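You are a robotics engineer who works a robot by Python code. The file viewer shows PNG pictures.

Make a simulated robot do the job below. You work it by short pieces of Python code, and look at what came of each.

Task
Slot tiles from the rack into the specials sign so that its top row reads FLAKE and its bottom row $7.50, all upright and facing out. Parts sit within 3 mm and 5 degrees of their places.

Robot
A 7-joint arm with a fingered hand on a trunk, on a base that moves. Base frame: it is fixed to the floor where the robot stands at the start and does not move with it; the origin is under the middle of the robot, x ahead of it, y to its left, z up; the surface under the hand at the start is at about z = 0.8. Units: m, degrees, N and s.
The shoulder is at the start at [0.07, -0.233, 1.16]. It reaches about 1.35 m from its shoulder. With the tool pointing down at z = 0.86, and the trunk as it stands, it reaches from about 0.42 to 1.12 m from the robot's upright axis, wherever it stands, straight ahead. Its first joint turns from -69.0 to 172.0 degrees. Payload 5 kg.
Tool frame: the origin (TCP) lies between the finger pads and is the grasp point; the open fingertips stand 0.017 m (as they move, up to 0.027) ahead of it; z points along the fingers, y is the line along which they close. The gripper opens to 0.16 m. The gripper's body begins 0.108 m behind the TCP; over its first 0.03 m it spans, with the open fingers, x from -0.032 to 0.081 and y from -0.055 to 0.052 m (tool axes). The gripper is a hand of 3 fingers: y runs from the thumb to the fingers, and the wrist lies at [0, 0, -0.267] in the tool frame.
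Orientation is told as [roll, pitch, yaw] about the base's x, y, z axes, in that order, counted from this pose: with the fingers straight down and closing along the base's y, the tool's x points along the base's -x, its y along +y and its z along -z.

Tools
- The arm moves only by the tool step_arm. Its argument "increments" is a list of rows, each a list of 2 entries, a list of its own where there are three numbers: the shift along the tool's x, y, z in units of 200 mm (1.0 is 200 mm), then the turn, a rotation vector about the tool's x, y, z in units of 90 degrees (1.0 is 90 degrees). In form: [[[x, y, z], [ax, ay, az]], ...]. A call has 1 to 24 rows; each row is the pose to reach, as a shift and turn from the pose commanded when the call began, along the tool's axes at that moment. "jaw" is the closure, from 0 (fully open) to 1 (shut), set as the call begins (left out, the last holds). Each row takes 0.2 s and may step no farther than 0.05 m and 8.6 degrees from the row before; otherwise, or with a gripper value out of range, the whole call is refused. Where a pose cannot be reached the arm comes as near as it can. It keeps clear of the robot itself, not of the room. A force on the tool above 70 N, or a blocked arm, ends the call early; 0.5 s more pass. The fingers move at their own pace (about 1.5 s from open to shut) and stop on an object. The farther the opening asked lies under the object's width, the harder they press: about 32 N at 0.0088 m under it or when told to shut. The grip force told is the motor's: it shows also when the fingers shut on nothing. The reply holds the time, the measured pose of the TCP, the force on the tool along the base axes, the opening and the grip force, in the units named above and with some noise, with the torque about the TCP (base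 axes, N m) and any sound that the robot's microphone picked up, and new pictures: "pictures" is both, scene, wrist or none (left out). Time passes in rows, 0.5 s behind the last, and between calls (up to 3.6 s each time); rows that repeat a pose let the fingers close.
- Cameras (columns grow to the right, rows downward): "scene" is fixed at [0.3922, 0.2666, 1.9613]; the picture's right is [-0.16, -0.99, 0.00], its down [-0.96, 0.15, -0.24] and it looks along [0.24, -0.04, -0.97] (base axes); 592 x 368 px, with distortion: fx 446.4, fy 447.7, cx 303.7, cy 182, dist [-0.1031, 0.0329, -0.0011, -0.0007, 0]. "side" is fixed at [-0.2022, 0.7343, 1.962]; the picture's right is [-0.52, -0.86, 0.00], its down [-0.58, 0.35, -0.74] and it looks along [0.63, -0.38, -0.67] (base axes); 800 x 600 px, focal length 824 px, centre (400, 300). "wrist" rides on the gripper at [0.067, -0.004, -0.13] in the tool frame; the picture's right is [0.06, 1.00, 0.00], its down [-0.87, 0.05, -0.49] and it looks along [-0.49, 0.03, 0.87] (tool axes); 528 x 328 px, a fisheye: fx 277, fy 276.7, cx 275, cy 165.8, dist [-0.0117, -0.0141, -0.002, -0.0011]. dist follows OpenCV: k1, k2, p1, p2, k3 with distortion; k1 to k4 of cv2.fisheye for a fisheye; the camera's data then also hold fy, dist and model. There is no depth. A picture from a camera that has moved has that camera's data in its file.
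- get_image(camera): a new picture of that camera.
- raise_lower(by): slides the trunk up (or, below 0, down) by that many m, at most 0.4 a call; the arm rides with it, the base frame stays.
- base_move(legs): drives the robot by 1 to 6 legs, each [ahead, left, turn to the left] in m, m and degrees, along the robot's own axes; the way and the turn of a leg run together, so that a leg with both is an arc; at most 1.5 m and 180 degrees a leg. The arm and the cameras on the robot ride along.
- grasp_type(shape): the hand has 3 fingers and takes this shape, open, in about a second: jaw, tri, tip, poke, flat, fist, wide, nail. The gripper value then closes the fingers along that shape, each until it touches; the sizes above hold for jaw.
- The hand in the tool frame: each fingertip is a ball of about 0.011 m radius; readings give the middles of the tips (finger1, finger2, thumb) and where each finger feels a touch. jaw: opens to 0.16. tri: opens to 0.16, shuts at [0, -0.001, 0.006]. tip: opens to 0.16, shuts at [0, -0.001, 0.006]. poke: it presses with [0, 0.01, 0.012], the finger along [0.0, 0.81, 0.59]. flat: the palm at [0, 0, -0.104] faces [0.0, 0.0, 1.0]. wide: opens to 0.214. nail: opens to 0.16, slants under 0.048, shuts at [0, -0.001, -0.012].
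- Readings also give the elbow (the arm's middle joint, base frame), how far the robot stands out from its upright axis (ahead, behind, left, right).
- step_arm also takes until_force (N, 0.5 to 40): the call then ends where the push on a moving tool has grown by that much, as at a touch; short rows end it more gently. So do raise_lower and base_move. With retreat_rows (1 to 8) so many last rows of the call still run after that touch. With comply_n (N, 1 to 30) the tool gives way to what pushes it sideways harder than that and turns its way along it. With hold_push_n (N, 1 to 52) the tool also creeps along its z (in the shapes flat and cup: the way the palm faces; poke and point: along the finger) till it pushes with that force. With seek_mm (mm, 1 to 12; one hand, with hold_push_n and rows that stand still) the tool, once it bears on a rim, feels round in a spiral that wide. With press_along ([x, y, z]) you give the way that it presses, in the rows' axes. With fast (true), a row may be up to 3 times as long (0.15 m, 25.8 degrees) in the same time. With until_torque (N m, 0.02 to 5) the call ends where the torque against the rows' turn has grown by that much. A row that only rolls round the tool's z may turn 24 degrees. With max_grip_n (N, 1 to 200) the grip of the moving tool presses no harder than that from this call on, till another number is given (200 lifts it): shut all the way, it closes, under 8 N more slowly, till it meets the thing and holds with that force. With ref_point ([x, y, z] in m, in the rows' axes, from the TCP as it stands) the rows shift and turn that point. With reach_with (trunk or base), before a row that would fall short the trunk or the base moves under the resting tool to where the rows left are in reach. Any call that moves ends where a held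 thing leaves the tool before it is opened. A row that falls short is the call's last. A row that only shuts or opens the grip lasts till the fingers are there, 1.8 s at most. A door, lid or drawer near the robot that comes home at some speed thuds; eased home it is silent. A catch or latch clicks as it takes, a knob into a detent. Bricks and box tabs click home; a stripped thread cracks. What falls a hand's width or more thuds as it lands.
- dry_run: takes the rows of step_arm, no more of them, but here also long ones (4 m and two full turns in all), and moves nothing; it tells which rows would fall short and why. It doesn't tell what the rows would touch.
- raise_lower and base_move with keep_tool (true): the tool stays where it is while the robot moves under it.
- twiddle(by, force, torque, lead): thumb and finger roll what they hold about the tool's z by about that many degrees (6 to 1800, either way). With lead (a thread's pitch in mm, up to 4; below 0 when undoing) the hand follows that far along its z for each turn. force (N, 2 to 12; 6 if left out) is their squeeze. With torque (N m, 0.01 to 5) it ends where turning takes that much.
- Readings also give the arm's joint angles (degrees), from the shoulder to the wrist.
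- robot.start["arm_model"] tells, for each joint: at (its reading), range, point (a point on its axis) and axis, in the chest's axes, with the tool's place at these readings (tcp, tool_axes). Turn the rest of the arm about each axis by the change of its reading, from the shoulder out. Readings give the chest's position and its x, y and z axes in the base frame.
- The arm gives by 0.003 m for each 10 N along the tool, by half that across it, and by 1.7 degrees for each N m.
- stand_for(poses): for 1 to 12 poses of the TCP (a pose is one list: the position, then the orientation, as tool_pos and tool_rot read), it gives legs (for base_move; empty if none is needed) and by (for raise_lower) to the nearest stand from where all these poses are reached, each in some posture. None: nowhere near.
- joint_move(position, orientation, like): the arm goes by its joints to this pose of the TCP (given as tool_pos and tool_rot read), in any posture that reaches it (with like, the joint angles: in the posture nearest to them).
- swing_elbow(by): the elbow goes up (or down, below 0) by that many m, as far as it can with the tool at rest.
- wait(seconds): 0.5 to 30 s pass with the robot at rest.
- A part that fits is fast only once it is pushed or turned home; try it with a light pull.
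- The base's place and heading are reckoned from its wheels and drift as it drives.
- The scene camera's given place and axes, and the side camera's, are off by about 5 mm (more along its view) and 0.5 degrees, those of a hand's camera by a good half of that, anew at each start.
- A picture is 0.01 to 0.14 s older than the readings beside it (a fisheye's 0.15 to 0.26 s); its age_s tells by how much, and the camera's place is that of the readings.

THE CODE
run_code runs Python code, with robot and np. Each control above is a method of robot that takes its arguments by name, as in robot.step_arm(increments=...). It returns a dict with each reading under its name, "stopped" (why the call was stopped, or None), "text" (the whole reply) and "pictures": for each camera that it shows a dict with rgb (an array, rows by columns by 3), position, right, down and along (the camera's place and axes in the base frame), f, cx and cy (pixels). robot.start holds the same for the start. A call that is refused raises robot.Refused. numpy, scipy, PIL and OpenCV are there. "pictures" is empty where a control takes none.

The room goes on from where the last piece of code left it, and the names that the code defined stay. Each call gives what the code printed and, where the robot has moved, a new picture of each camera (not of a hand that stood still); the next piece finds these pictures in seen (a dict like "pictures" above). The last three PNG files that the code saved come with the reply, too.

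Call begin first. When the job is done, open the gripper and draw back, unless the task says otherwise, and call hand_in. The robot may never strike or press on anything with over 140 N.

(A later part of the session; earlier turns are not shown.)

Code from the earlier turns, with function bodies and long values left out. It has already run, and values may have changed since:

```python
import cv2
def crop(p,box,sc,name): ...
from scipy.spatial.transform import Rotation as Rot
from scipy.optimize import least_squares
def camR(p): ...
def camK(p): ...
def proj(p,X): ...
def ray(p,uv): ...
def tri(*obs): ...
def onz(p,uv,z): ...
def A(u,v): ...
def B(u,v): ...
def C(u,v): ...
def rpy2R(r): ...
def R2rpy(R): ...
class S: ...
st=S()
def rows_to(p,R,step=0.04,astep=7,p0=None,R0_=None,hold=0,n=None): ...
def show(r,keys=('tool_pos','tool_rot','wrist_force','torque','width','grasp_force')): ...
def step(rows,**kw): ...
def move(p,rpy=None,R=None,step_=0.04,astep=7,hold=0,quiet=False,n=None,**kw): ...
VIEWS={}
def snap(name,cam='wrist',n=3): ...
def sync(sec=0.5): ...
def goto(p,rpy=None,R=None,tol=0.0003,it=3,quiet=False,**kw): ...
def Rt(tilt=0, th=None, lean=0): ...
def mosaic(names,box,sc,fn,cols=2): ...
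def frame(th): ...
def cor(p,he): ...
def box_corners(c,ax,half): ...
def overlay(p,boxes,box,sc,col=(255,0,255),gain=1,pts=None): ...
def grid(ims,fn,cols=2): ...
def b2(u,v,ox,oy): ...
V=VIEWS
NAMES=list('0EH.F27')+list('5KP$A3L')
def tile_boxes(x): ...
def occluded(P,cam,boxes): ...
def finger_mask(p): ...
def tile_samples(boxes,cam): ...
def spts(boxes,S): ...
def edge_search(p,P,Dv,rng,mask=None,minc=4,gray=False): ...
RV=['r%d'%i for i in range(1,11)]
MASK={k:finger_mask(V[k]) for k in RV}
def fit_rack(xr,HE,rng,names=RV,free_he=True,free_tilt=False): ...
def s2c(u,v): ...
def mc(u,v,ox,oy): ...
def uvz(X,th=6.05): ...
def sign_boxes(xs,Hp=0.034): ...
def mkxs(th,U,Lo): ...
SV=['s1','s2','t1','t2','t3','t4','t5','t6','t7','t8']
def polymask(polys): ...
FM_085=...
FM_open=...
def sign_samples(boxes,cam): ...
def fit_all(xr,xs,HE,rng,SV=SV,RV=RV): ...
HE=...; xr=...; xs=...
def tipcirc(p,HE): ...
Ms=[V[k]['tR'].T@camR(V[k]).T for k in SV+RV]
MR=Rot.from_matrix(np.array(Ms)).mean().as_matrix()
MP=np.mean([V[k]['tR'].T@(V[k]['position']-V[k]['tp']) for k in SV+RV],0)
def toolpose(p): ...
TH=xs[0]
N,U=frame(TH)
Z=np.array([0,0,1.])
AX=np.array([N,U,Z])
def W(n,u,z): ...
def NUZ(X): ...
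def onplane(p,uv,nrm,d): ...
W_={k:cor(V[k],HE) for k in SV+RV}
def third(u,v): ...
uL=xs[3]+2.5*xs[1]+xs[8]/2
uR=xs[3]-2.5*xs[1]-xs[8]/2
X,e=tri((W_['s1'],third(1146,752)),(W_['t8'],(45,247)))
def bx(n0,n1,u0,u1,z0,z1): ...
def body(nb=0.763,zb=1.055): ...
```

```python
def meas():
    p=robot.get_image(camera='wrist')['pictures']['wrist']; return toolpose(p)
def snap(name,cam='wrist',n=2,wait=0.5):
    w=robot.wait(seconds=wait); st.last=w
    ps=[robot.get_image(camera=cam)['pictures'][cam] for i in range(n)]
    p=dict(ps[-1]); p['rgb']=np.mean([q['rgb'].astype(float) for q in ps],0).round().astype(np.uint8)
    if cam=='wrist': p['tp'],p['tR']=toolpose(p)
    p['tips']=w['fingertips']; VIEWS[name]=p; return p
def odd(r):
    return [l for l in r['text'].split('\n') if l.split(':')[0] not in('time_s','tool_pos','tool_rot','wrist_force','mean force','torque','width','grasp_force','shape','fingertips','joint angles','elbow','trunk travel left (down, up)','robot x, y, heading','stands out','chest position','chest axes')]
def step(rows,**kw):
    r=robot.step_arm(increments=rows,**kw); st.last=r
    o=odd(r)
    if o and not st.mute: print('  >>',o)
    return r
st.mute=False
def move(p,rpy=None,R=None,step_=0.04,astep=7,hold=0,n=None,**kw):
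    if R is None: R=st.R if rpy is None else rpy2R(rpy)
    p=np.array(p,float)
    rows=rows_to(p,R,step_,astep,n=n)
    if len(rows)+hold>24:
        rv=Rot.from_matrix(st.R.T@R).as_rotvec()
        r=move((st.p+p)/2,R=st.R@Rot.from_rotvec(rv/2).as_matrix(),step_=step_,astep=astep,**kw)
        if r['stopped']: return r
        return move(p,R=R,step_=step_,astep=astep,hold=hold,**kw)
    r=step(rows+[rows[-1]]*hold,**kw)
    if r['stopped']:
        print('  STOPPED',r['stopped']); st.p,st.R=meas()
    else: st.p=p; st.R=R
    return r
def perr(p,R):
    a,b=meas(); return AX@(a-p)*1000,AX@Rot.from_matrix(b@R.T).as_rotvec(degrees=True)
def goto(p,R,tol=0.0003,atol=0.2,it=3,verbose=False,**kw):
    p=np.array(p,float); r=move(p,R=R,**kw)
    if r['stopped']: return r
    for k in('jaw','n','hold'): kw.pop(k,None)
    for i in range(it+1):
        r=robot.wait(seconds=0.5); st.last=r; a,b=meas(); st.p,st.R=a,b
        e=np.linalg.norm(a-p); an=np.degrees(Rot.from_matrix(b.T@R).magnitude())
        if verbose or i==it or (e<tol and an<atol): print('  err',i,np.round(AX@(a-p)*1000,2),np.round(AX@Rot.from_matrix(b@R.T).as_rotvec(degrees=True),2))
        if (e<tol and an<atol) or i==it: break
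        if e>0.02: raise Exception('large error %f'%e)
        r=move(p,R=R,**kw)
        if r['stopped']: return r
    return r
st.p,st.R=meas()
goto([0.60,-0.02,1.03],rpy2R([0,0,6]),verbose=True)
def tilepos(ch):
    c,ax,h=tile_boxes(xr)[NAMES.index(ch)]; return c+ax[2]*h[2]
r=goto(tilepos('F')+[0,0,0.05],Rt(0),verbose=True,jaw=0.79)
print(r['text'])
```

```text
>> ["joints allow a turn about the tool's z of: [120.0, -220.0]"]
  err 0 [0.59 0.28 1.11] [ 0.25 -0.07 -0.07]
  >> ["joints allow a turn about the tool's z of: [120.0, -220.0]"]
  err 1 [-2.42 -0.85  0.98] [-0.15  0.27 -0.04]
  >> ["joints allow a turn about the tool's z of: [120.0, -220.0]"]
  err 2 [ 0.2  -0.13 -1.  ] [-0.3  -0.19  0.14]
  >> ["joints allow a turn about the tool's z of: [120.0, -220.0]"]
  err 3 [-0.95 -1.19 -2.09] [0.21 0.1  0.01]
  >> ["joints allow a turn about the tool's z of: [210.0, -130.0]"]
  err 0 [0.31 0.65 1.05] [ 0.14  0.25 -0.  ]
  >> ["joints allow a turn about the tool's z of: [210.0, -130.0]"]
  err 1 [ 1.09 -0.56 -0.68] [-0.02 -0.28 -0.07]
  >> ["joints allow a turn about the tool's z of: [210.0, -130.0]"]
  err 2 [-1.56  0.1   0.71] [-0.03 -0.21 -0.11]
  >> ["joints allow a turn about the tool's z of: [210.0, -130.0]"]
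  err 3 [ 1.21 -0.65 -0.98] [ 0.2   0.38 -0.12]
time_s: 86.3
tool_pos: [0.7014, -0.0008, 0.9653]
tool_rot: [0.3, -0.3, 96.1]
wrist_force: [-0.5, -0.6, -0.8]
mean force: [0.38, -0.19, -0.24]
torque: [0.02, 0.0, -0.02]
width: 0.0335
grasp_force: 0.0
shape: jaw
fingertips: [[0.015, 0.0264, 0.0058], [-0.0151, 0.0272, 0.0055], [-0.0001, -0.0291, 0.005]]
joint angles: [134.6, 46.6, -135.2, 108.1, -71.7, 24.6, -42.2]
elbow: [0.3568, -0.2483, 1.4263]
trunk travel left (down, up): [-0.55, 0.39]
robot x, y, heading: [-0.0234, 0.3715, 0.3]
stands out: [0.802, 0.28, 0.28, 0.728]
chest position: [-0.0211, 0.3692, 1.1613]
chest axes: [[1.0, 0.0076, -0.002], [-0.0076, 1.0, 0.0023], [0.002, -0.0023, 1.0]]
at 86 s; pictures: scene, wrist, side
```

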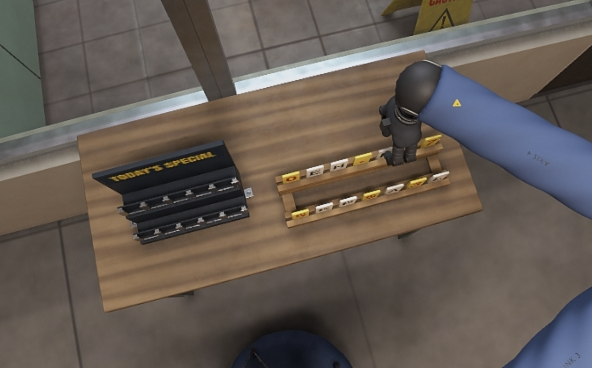

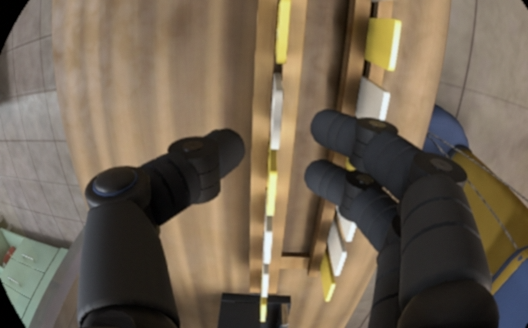

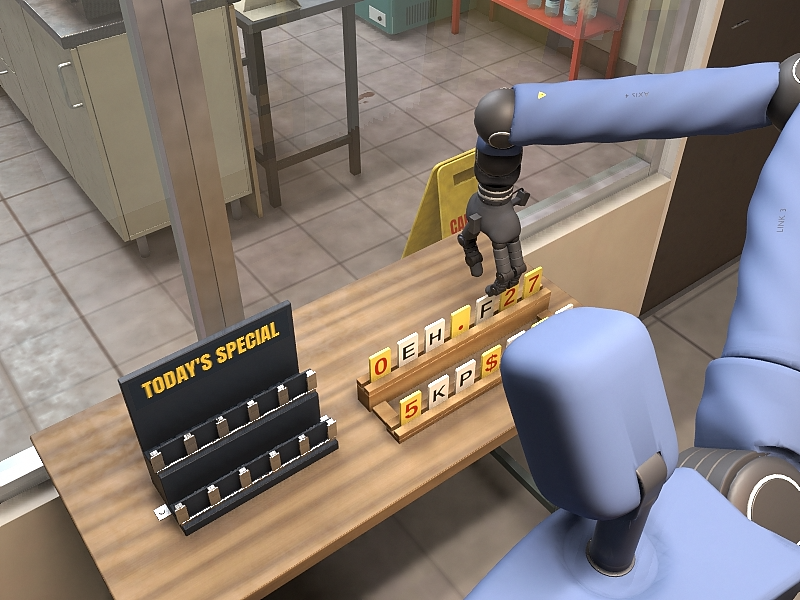

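```python
_odd=odd
def odd(r): return [l for l in _odd(r) if not l.startswith('joints allow')]
pt=tilepos('F')+[0,0,0.05]
def imshift(a,b,box=(340,10,420,100)):
    A_=cv2.cvtColor(a['rgb'],cv2.COLOR_RGB2GRAY).astype(np.float32);B_=cv2.cvtColor(b['rgb'],cv2.COLOR_RGB2GRAY).astype(np.float32)
    x0,y0,x1,y1=box; M=np.eye(2,3,dtype=np.float32)
    _,M=cv2.findTransformECC(A_[y0:y1,x0:x1],B_[y0:y1,x0:x1],M,cv2.MOTION_TRANSLATION); return M[:,2]
ref=snap('x0'); X=tilepos('3')
def rep(tag):
    p=snap('x1'); w=st.last
    print(tag,'cam',np.round(AX@(p['tp']-pt)*1000,2),'read',np.round(AX@(np.array(w['tool_pos'])-pt)*1000,1),'img',np.round(imshift(ref,p),2),'pred',np.round(proj(p,X)[0]-proj(ref,X)[0],2))
rep('wait')
z3=[0.,0,0]
for i in range(4):
    step([[z3,z3]]*2); rep('zero')
for i in range(4):
    step([[[0,0.0005/0.2,0],z3]]*2); rep('y+0.5')
for i in range(4):
    step([[[0,-0.0005/0.2,0],z3]]*2); rep('y-0.5')
```

```text
wait cam [ 1.13 -0.64 -0.88] read [ 1.5  0.1 -0. ] img [-0.03  0.  ] pred [-0.02 -0.04]
zero cam [ 1.12 -0.64 -0.98] read [ 1.5  0.1 -0. ] img [-0.01  0.03] pred [ 0.02 -0.02]
zero cam [ 1.13 -0.64 -0.88] read [ 1.5  0.2 -0. ] img [ 0.01 -0.01] pred [-0.02 -0.03]
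zero cam [ 1.12 -0.64 -0.88] read [ 1.5  0.1 -0. ] img [-0.    0.01] pred [-0.03 -0.03]
zero cam [ 1.13 -0.64 -0.88] read [ 1.5  0.1 -0. ] img [0.01 0.02] pred [-0.02 -0.04]
y+0.5 cam [ 1.13 -0.63 -0.88] read [ 1.5  0.1 -0. ] img [-0. -0.] pred [-0.02 -0.04]
y+0.5 cam [ 0.18 -0.07 -0.23] read [-0.9  1.2 -0.4] img [-0.71 -0.49] pred [-1.04 -0.92]
y+0.5 cam [-0.43 -0.74 -0.8 ] read [-2.   0.8 -0.5] img [-1.77 -0.01] pred [-1.95 -0.26]
y+0.5 cam [-0.44 -0.74 -0.8 ] read [-2.   0.8 -0.5] img [-1.75 -0.04] pred [-1.97 -0.26]
y-0.5 cam [-0.43 -0.74 -0.8 ] read [-2.   0.8 -0.5] img [-1.74 -0.04] pred [-1.95 -0.26]
y-0.5 cam [-0.43 -0.74 -0.8 ] read [-2.   0.8 -0.5] img [-1.75 -0.04] pred [-1.94 -0.26]
y-0.5 cam [ 0.25 -0.75  0.27] read [-0.1  0.4  0.5] img [-0.57  0.3 ] pred [-1.63 -0.39]
y-0.5 cam [ 0.17 -0.74  0.27] read [-0.1  0.4  0.5] img [-0.56  0.32] pred [-1.71 -0.43]
at 99 s; pictures: scene, wrist, side
```

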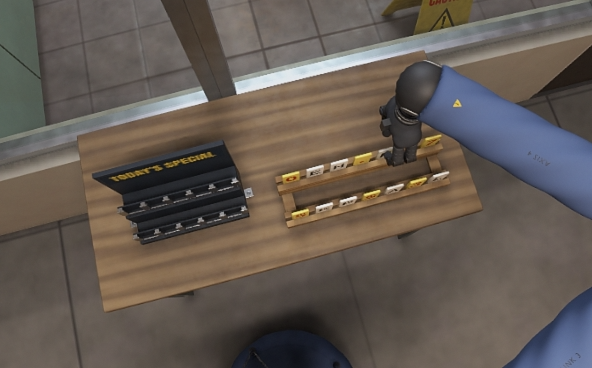

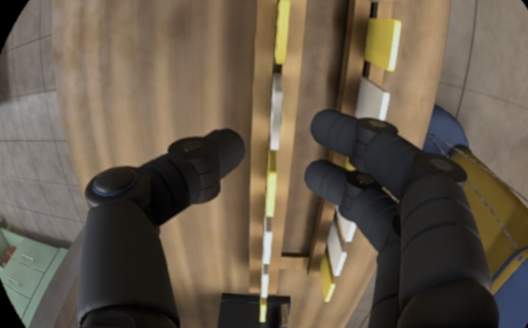

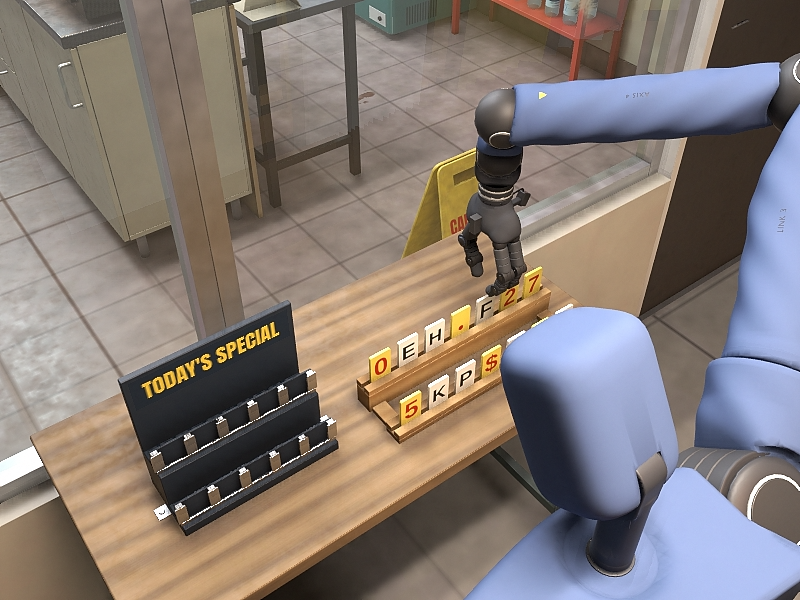

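```python
st.k=0
def obs(w=None,gain=None,pr=False):
    # fuse camera-based and reported pose into the tracked command
    if w is None: w=robot.wait(seconds=0.5); st.last=w
    a,b=meas(); a2=np.array(w['tool_pos']); b2_=rpy2R(w['tool_rot'])
    dp=0.6*(a-st.p)+0.4*(a2-st.p); dr=0.6*Rot.from_matrix(b@st.R.T).as_rotvec()+0.4*Rot.from_matrix(b2_@st.R.T).as_rotvec()
    st.k+=1; g=max(1/st.k,0.25) if gain is None else gain
    if pr: print('  dev cam',np.round(AX@(a-st.p)*1000,1),'read',np.round(AX@(a2-st.p)*1000,1),'rot',np.round(AX@np.degrees(dr),2))
    if np.linalg.norm(dp)>0.006: print('  LARGE DEV',dp); g=1; st.k=1
    st.p=st.p+g*dp; st.R=Rot.from_rotvec(g*dr).as_matrix()@st.R
    return dp
def move(p,rpy=None,R=None,step_=0.04,astep=7,hold=0,n=None,**kw):
    if R is None: R=st.R if rpy is None else rpy2R(rpy)
    p=np.array(p,float)
    rows=rows_to(p,R,step_,astep,n=n)
    if len(rows)+hold>24:
        rv=Rot.from_matrix(st.R.T@R).as_rotvec()
        r=move((st.p+p)/2,R=st.R@Rot.from_rotvec(rv/2).as_matrix(),step_=step_,astep=astep,**kw)
        if r['stopped']: return r
        return move(p,R=R,step_=step_,astep=astep,hold=hold,**kw)
    r=step(rows+[rows[-1]]*hold,**kw)
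    if r['stopped']:
        print('  STOPPED',r['stopped']); st.k=0; obs(r,gain=1)
    else: st.p=p; st.R=R.copy()
    return r
top=tilepos('F')
for dz in(0.04,0.03,0.022):
    move(top+[0,0,dz],R=Rt(0)); obs(pr=True)
r=move(top+[0,0,-0.006],R=Rt(0),step_=0.007,until_force=4); obs(pr=True); show(st.last)
p=snap('g0'); 
overlay(cor(p,HE),tile_boxes(xr)[3:6],np.array((170,20,390,240)),4.5,gain=1.3,pts=tipcirc(p,HE)).save('a.png')
```

```text
dev cam [ 0.4 -0.6  2.4] read [-2.   0.1  1.1] rot [-0.32  0.03 -0.12]
  dev cam [-1.3  0.9 -1.5] read [-2.2  0.7 -0.7] rot [ 0.23 -0.11  0.49]
  dev cam [ 1.7 -0.9 -0.5] read [-1.3 -0.3 -1. ] rot [-0.22  0.19 -0.16]
  dev cam [ 0.4 -0.6  0. ] read [-0.7 -0.6 -1.7] rot [-0.12  0.09  0.02]
tool_pos=[0.6993, -0.0018, 0.9077] | tool_rot=[0.1, 0.1, 96.3] | wrist_force=[-0.4, 0.7, -0.4] | torque=[0.0, -0.05, 0.0] | width=0.0336 | grasp_force=0.1
at 105 s; pictures: scene, wrist, side, a.png
```

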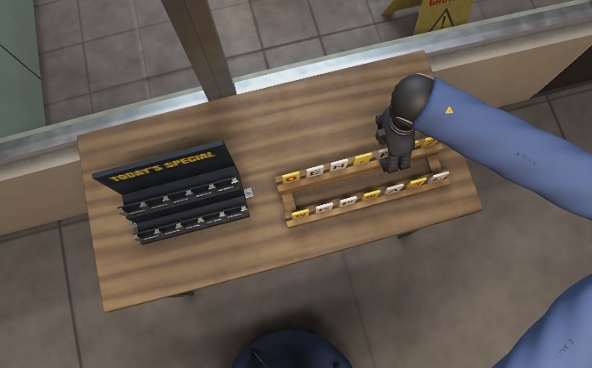

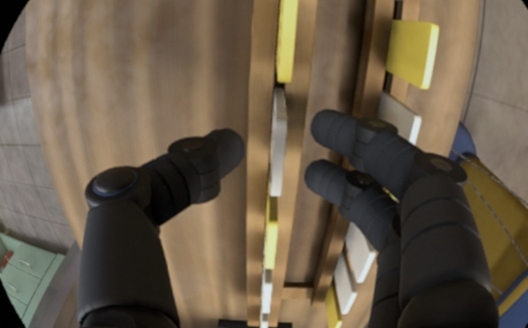

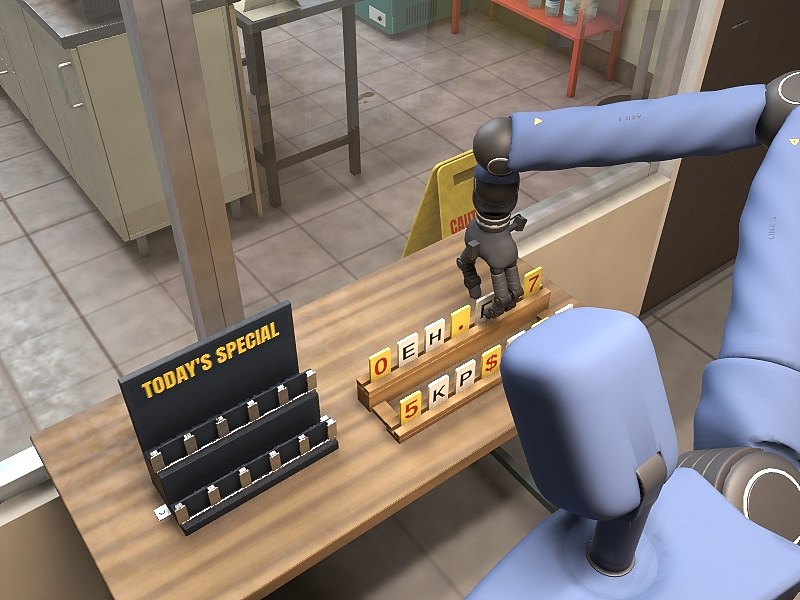

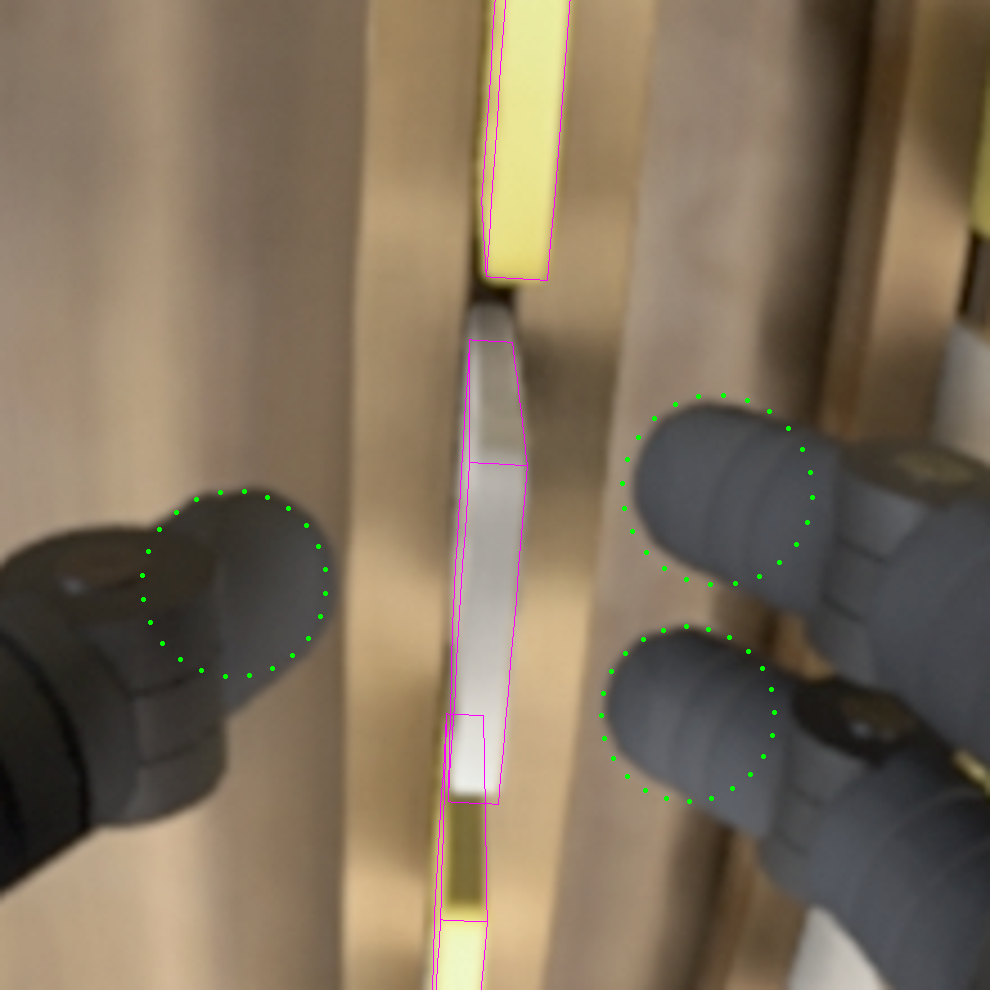

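```python
z3=[0.,0.,0.]
r=step([[z3,z3]]*5,jaw=1.0,max_grip_n=10); print(r['text'])
p=snap('g1'); print(st.last['text'])
overlay(cor(p,HE),tile_boxes(xr)[3:6],np.array((170,20,390,240)),4.5,gain=1.3,pts=tipcirc(p,HE)).save('a.png')
```

```text
>> ['touch: [[0.0152, 0.0028, 0.0062], [-0.0149, 0.0027, 0.0055], [-0.0001, -0.0033, 0.0041]]']
time_s: 107.5
tool_pos: [0.6992, -0.0018, 0.9077]
tool_rot: [0.2, 0.1, 96.3]
wrist_force: [-0.6, -0.1, 1.5]
mean force: [-0.3, -0.02, 0.19]
torque: [0.01, 0.0, -0.03]
width: 0.003
grasp_force: 9.9
shape: jaw
fingertips: [[0.0152, 0.0122, 0.0061], [-0.0147, 0.0105, 0.0055], [-0.0008, -0.0122, 0.0038]]
touch: [[0.0152, 0.0028, 0.0062], [-0.0149, 0.0027, 0.0055], [-0.0001, -0.0033, 0.0041]]
joint angles: [128.6, 48.5, -132.7, 109.0, -70.9, 19.1, -41.4]
elbow: [0.3756, -0.2629, 1.3881]
joints allow a turn about the tool's z of: [210.0, -130.0]
trunk travel left (down, up): [-0.55, 0.39]
robot x, y, heading: [-0.0234, 0.3715, 0.3]
stands out: [0.79, 0.28, 0.28, 0.74]
chest position: [-0.0196, 0.3696, 1.1615]
chest axes: [[1.0, 0.0076, -0.002], [-0.0076, 1.0, 0.0023], [0.002, -0.0023, 1.0]]
time_s: 108.0
tool_pos: [0.6993, -0.0018, 0.9077]
tool_rot: [0.2, 0.1, 96.3]
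wrist_force: [-0.2, 0.3, 0.6]
mean force: [-0.29, 0.17, -0.32]
torque: [-0.01, -0.01, 0.0]
width: 0.003
grasp_force: 10.0
shape: jaw
fingertips: [[0.0152, 0.0122, 0.0061], [-0.0147, 0.0105, 0.0055], [-0.0008, -0.0122, 0.0038]]
touch: [[0.0149, 0.0025, 0.0053], [-0.0151, 0.0027, 0.0061], [0.0001, -0.0034, 0.0044]]
joint angles: [128.6, 48.5, -132.7, 109.0, -70.9, 19.1, -41.4]
elbow: [0.3756, -0.2629, 1.3881]
trunk travel left (down, up): [-0.55, 0.39]
robot x, y, heading: [-0.0234, 0.3715, 0.3]
stands out: [0.79, 0.28, 0.28, 0.74]
chest position: [-0.0196, 0.3696, 1.1615]
chest axes: [[1.0, 0.0077, -0.002], [-0.0076, 1.0, 0.0023], [0.002, -0.0023, 1.0]]
at 108 s; pictures: scene, wrist, side, a.png
```

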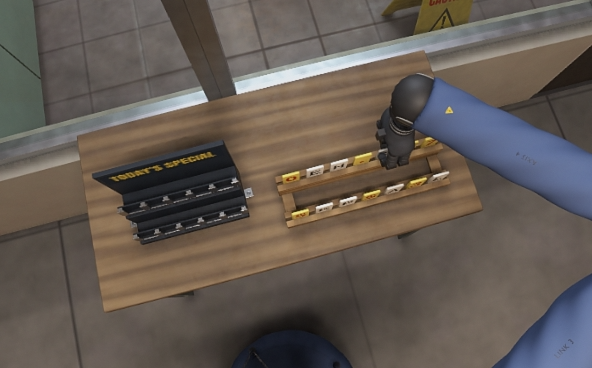

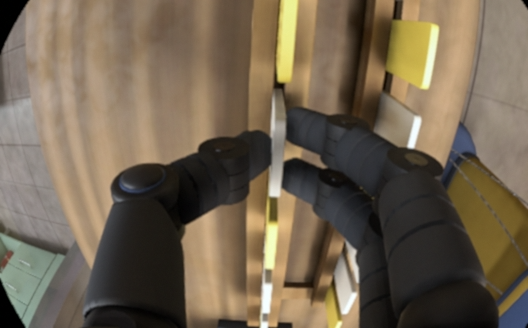

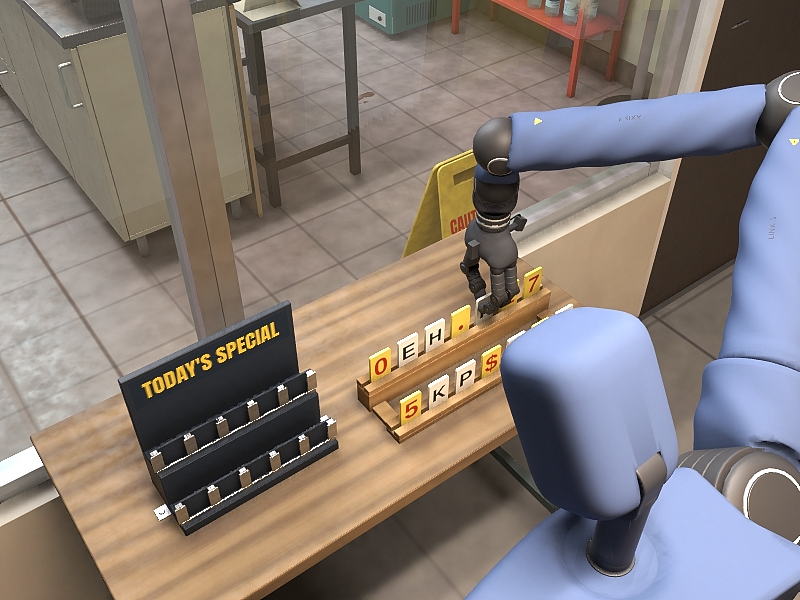

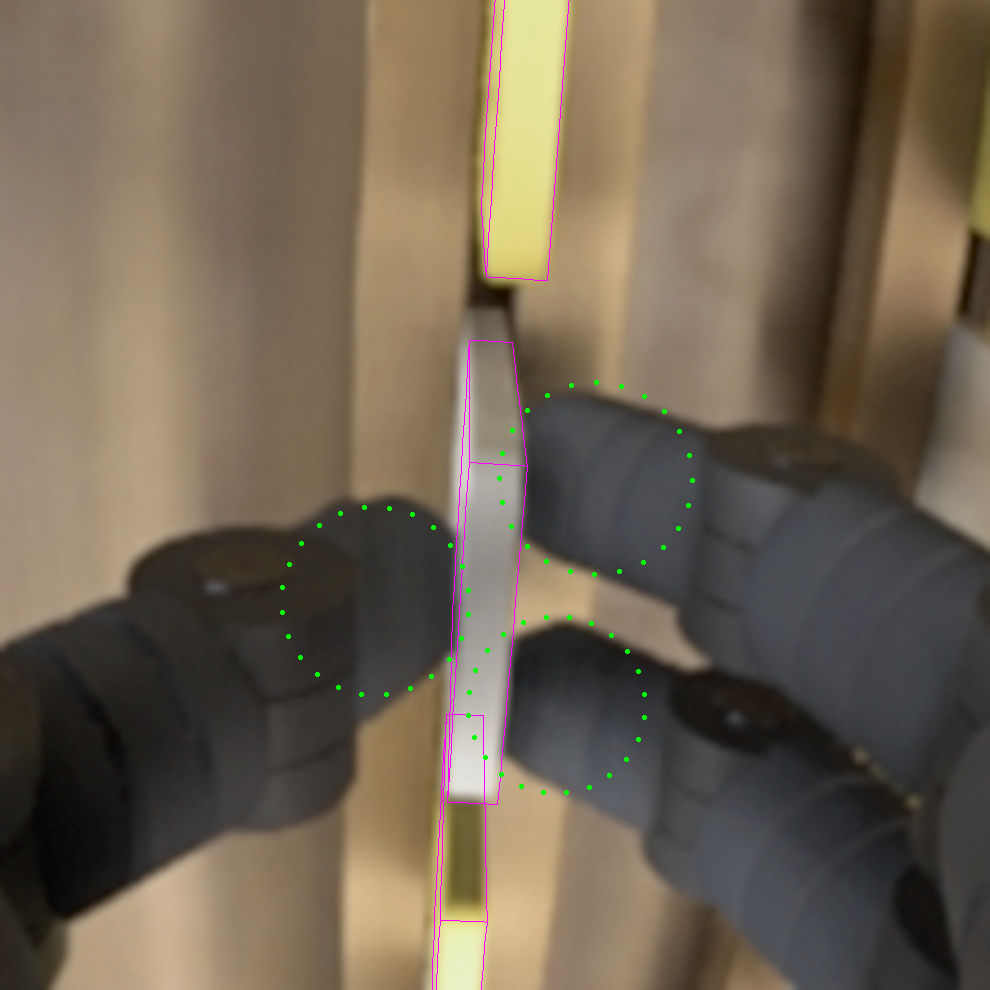

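```python
r=move(st.p+[0,0,0.03],step_=0.006,until_force=5); show(r)
r=move(st.p+[0,0,0.07],step_=0.02); show(r)
p=snap('g2'); print(st.last['text']); obs(st.last,pr=True)
crop(p,(170,20,390,240),4.5,'a.png')
q=snap('g2s','side',n=3); crop(q,(420,140,580,330),5,'b.png')
```

```text
>> ['touch: [[0.0155, 0.0031, 0.0065], [-0.015, 0.0032, 0.0061], [0.0005, -0.0032, 0.0052]]']
tool_pos=[0.7003, -0.0012, 0.9388] | tool_rot=[0.1, 0.1, 96.3] | wrist_force=[0.9, -0.2, -0.3] | torque=[0.02, 0.0, 0.0] | width=0.0029 | grasp_force=10.3 
  >> ['touch: [[0.0149, 0.0033, 0.0058], [-0.014, 0.0027, 0.0058], [-0.001, -0.0036, 0.0046]]']
tool_pos=[0.6994, -0.0001, 1.0085] | tool_rot=[-0.2, 0.0, 96.3] | wrist_force=[-0.5, -0.4, -0.4] | torque=[0.0, -0.05, 0.02] | width=0.0029 | grasp_force=10.0 
time_s: 111.3
tool_pos: [0.6994, -0.0002, 1.0082]
tool_rot: [-0.2, 0.0, 96.3]
wrist_force: [0.8, 1.0, -0.2]
mean force: [0.09, -0.21, -0.03]
torque: [0.01, 0.03, -0.01]
width: 0.0029
grasp_force: 9.9
shape: jaw
fingertips: [[0.0142, 0.0102, 0.0057], [-0.0147, 0.0105, 0.0055], [-0.0008, -0.0122, 0.0038]]
touch: [[0.0146, 0.0034, 0.0066], [-0.015, 0.0033, 0.0062], [-0.0001, -0.0027, 0.0045]]
joint angles: [135.1, 47.6, -130.3, 107.1, -77.4, 25.9, -43.9]
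elbow: [0.3508, -0.256, 1.4225]
trunk travel left (down, up): [-0.55, 0.39]
robot x, y, heading: [-0.0234, 0.3715, 0.3]
stands out: [0.79, 0.28, 0.28, 0.733]
chest position: [-0.0209, 0.3699, 1.1618]
chest axes: [[1.0, 0.0076, -0.0019], [-0.0076, 1.0, 0.0023], [0.002, -0.0023, 1.0]]
  dev cam [-1.2  0.9 -1.1] read [-0.4  1.1 -1.1] rot [ 0.03 -0.11  0.02]
at 112 s; pictures: scene, wrist, side, a.png, b.png
```

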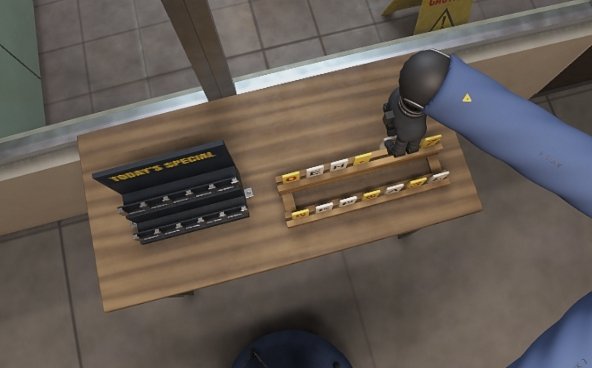

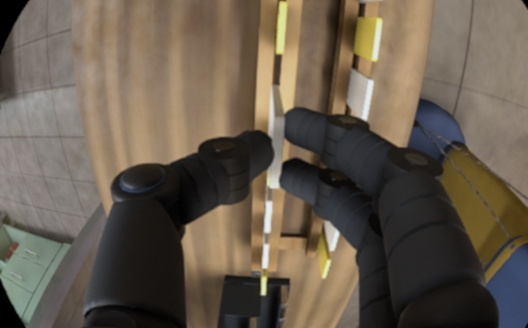

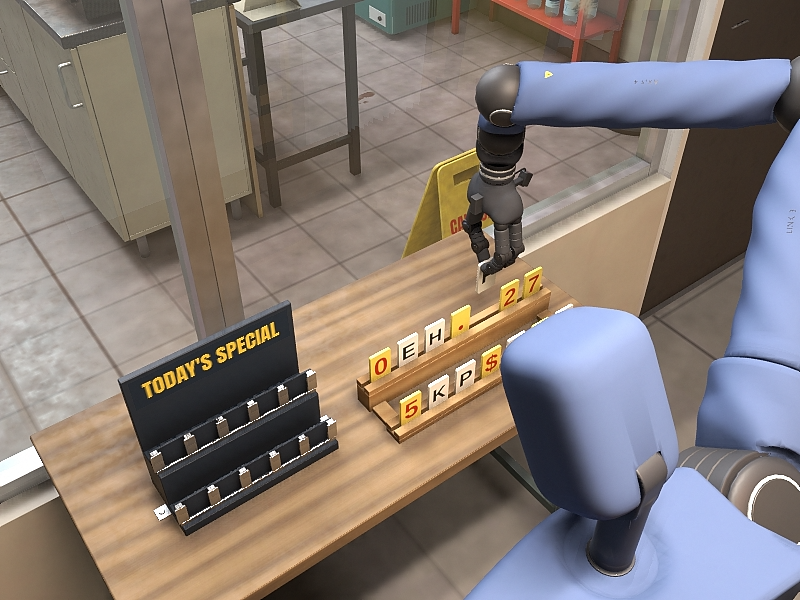

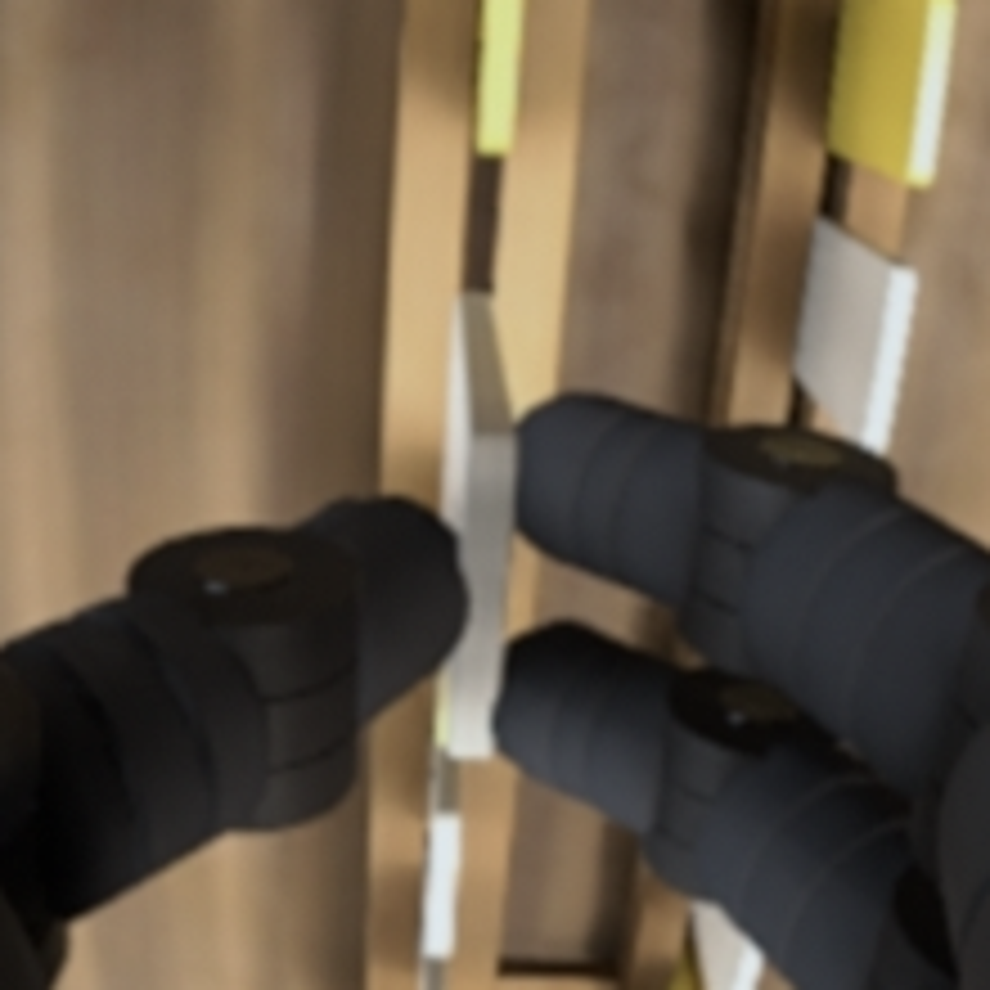

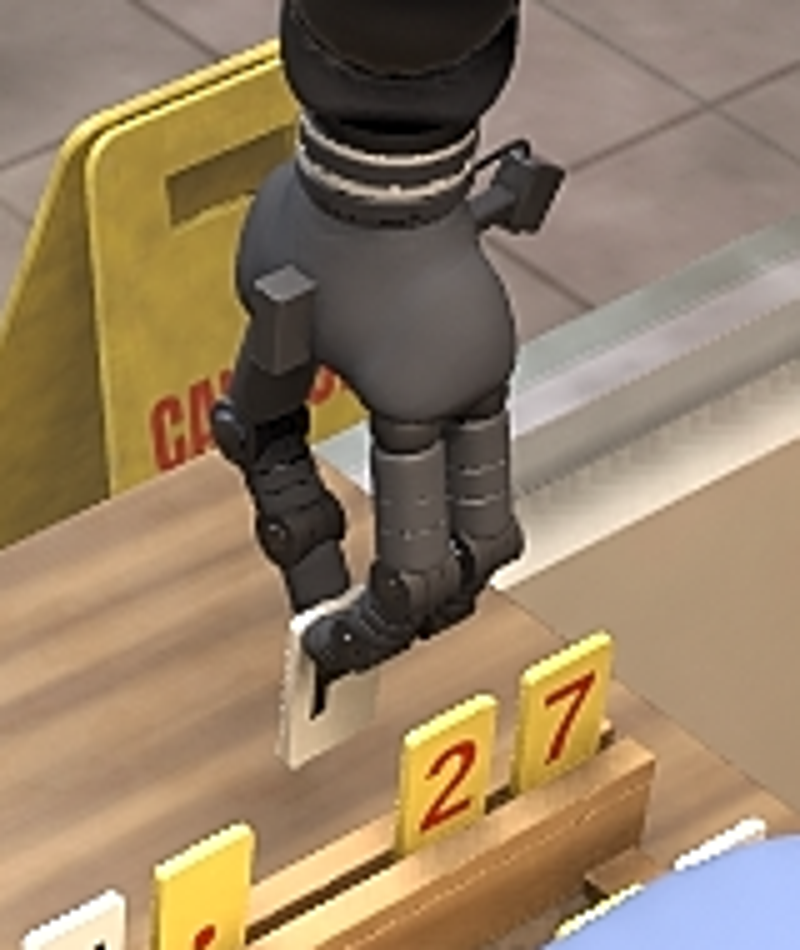

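```python
def toolcam(p):
    q=dict(p); q['position']=MP.copy(); q['right'],q['down'],q['along']=MR.T; return cor(q,HE)
def c45(u,v): return (170+u/4.5-.5,20+v/4.5-.5)
tc=toolcam(V['g2'])
def topedge(a,b):
    ra,rb=ray(tc,a),ray(tc,b); o=tc['position']
    f=lambda z:(o+ra*(z-o[2])/ra[2],o+rb*(z-o[2])/rb[2])
    from scipy.optimize import brentq
    z=brentq(lambda z:np.linalg.norm(f(z)[0]-f(z)[1])-0.0424,-0.05,0.05); return f(z)
print('before',topedge(c45(497,463),c45(474,797)))
print('after',topedge(c45(493,433),c45(472,757)))
for uv in(c45(475,292),):
    r_=ray(tc,uv);o=tc['position']; print(o+r_*(0.021-o[0])/r_[0])
robot.wait(seconds=3); p=snap('g3')
grid([overlay(V[k],[],np.array((230,60,330,220)),5,gain=1.3) for k in('g1','g2','g3')],'a.png',3)
```

```text
before (array([ 0.0203,  0.0004, -0.0045]), array([-0.0221,  0.0007, -0.0045]))
after (array([0.0209, 0.0001, 0.0031]), array([-0.0215,  0.0004,  0.0031]))
[ 0.021  -0.0017  0.0737]
at 115 s; pictures: scene, wrist, side, a.png
```

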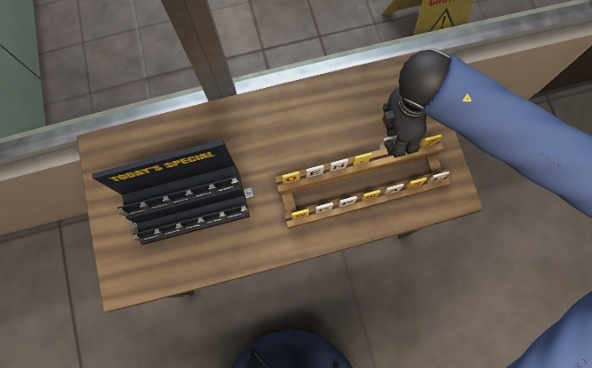

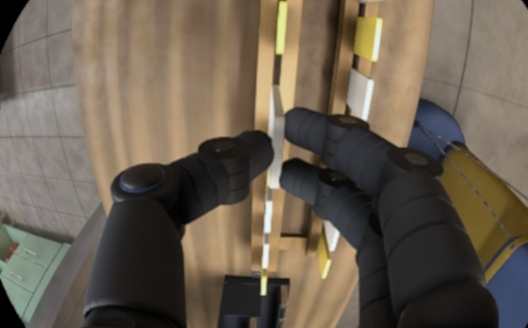

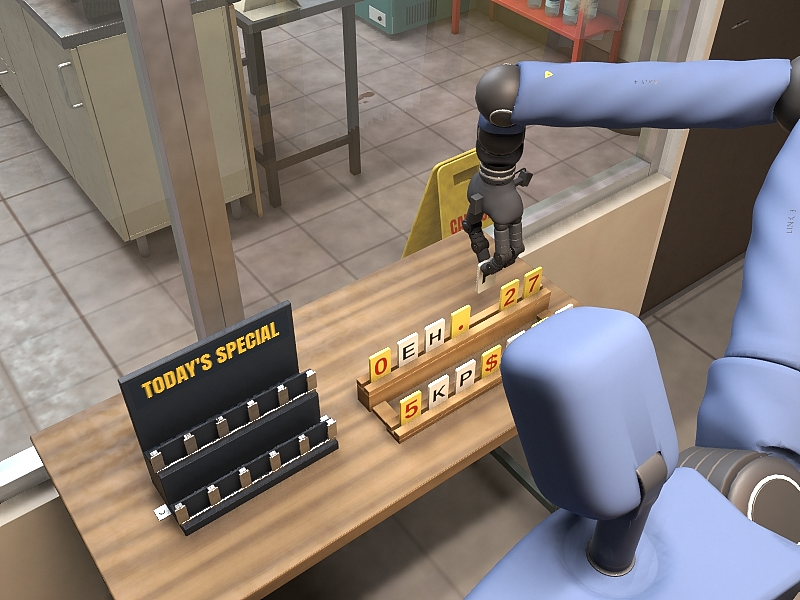

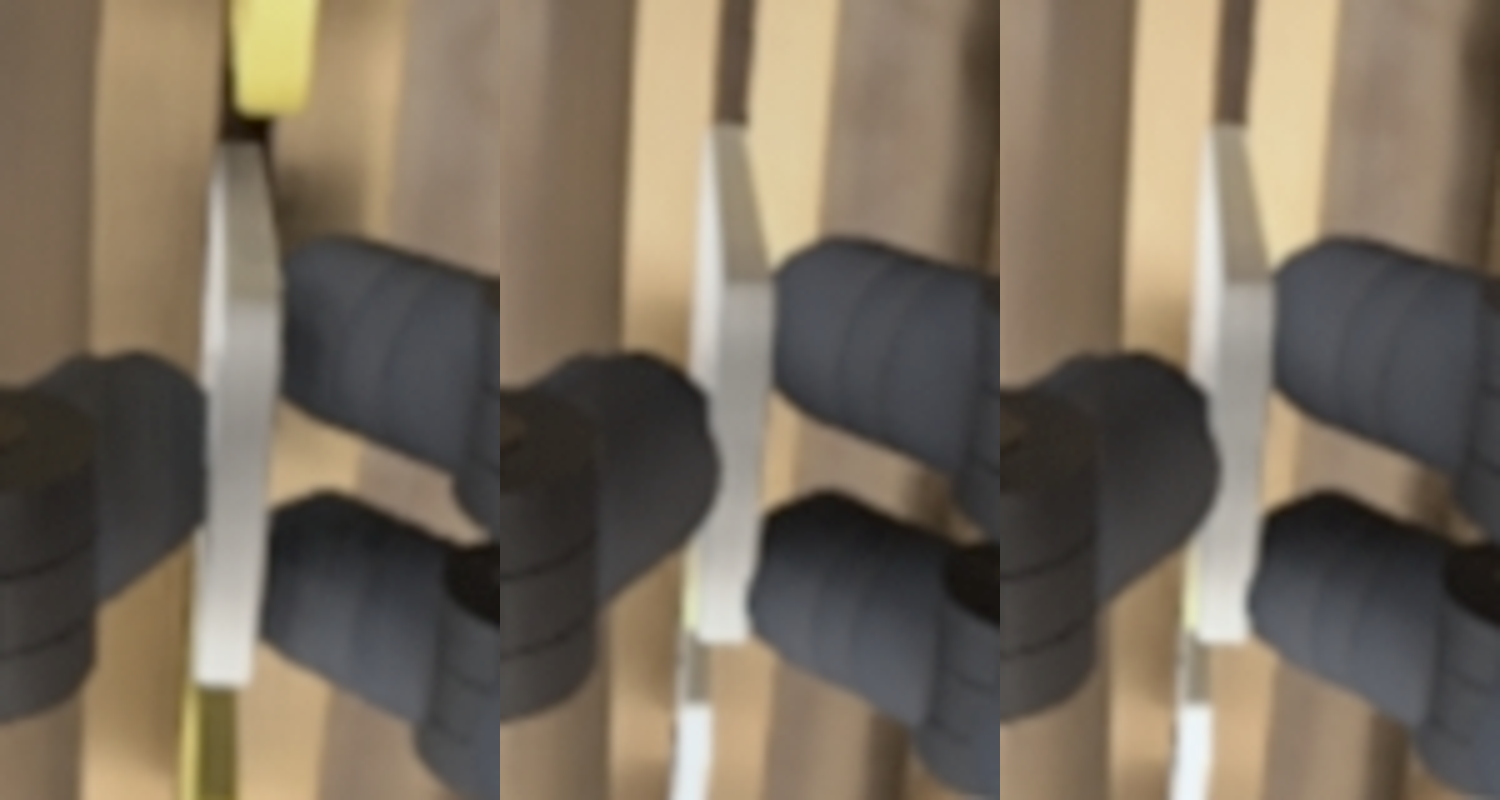

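```python
tb=np.array([0,-0.0017,0.0737])   # tile bottom in tool frame
# groove centre from this picture, on the rail's top (z about 0.86)
p=V['g3']; q=cor(p,HE)
for zz in (0.858,0.864):
    G=onz(q,c45(484,220),zz); print(zz,p['tR'].T@(G-p['tp']), NUZ(G))
print(NUZ(top))
tgt=top.copy(); tgt[2]=0.870
r=move(tgt-Rt(0)@tb,R=Rt(0),step_=0.012); p=snap('g4'); obs(st.last,pr=True)
overlay(p,[],np.array((230,20,330,220)),6,gain=1.3).save('a.png')
```

```text
0.858 [0.0208 0.0006 0.1502] [ 0.6939 -0.0974  0.858 ]
0.864 [0.0218 0.0005 0.1442] [ 0.6941 -0.0983  0.864 ]
[ 0.6956 -0.0773  0.9154]
  >> ['touch: [[0.0149, 0.0026, 0.006], [-0.0151, 0.0031, 0.0061], [-0.0008, -0.0031, 0.0052]]']
  dev cam [-1.2 -0.5  0.1] read [0.8 0.3 0.1] rot [-0.03 -0.17  0.07]
at 117 s; pictures: scene, wrist, side, a.png
```

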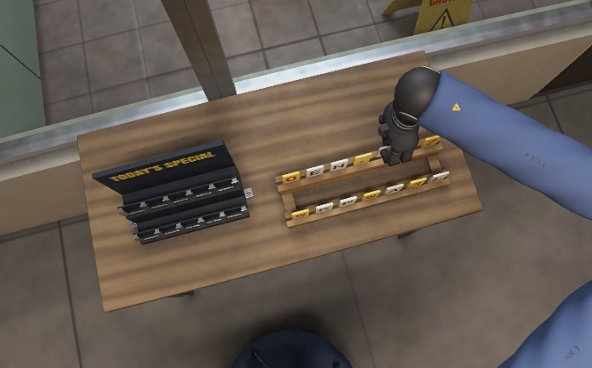

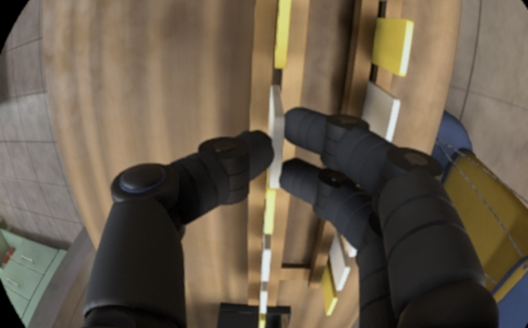

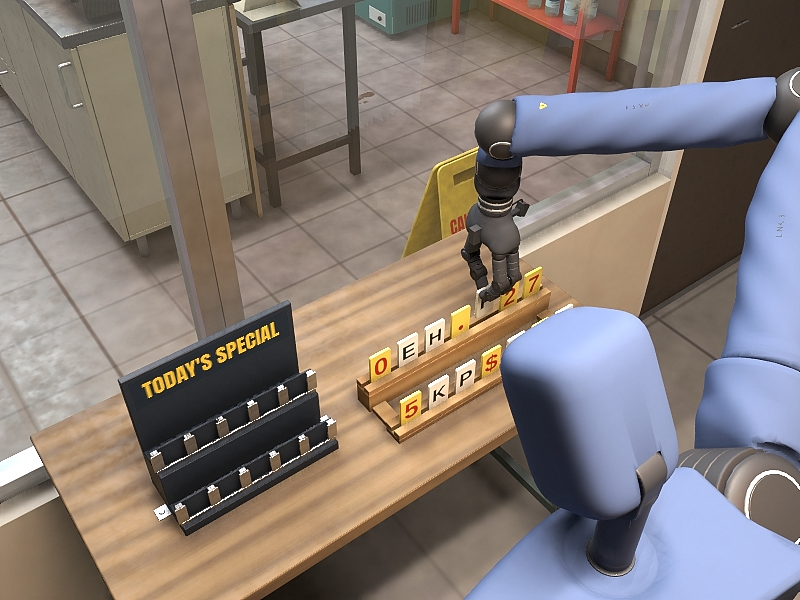

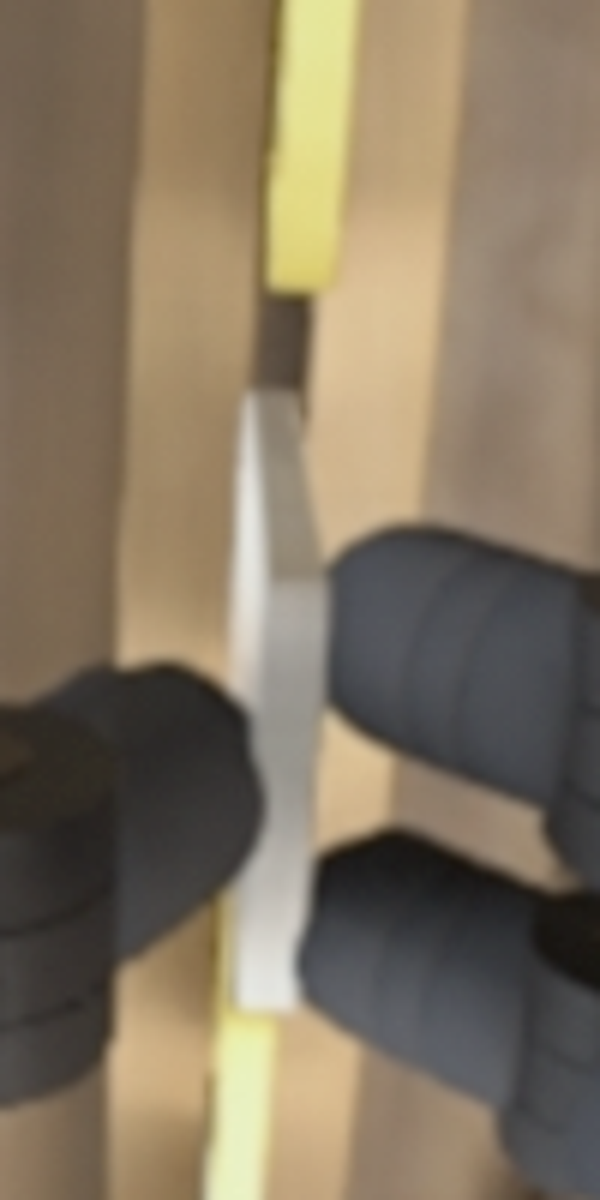

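```python
def odd(r): return [l for l in _odd(r) if not l.startswith('joints allow') and not l.startswith('touch')]
def F():
    w=robot.wait(seconds=0.6); st.last=w; return AX@np.array(w['mean force'])
r=move(st.p-N*0.0011-Z*0.003,n=2); print(st.p,F())
for i in range(9):
    r=move(st.p-Z*0.003,n=2,until_force=2); f=F(); print(np.round(st.p[2]-0.0737,4),f,st.last['tool_pos'])
    if r['stopped'] or f[2]>1.5: break
p=snap('g5'); overlay(p,[],np.array((230,20,330,220)),6,gain=1.3).save('a.png')
```

```text
[ 0.6971 -0.0015  0.9407] [-0.0084 -0.2606 -0.28  ]
0.864 [-0.1249  0.0539  0.27  ] [0.6971, -0.0007, 0.9388]
0.861 [-0.2639 -0.0214 -0.51  ] [0.6988, 0.0003, 0.9355]
0.858 [ 0.0467 -0.2164 -0.84  ] [0.6974, 0.0001, 0.9323]
0.855 [0.0097 0.18   0.24  ] [0.6976, -0.0003, 0.93]
0.852 [ 0.1294 -0.1047 -0.38  ] [0.6961, 0.0004, 0.9277]
0.849 [-0.0451 -0.1359 -0.44  ] [0.6976, -0.0019, 0.9235]
0.846 [-0.3839 -0.2899 -0.41  ] [0.6988, -0.0003, 0.9202]
0.843 [-0.1288 -0.2575  0.14  ] [0.697, -0.0003, 0.9184]
  >> ["stopped in row 2: the force on the tool changed by as much as was asked; the commanded pose now lies on the row's line, as far along as the tool got"]
  STOPPED stopped in row 2: the force on the tool changed by as much as was asked; the commanded pose now lies on the row's line, as far along as the tool got
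0.8446 [ 0.047  -0.3975  0.62  ] [0.6972, -0.0001, 0.9182]
at 131 s; pictures: scene, wrist, side, a.png
```

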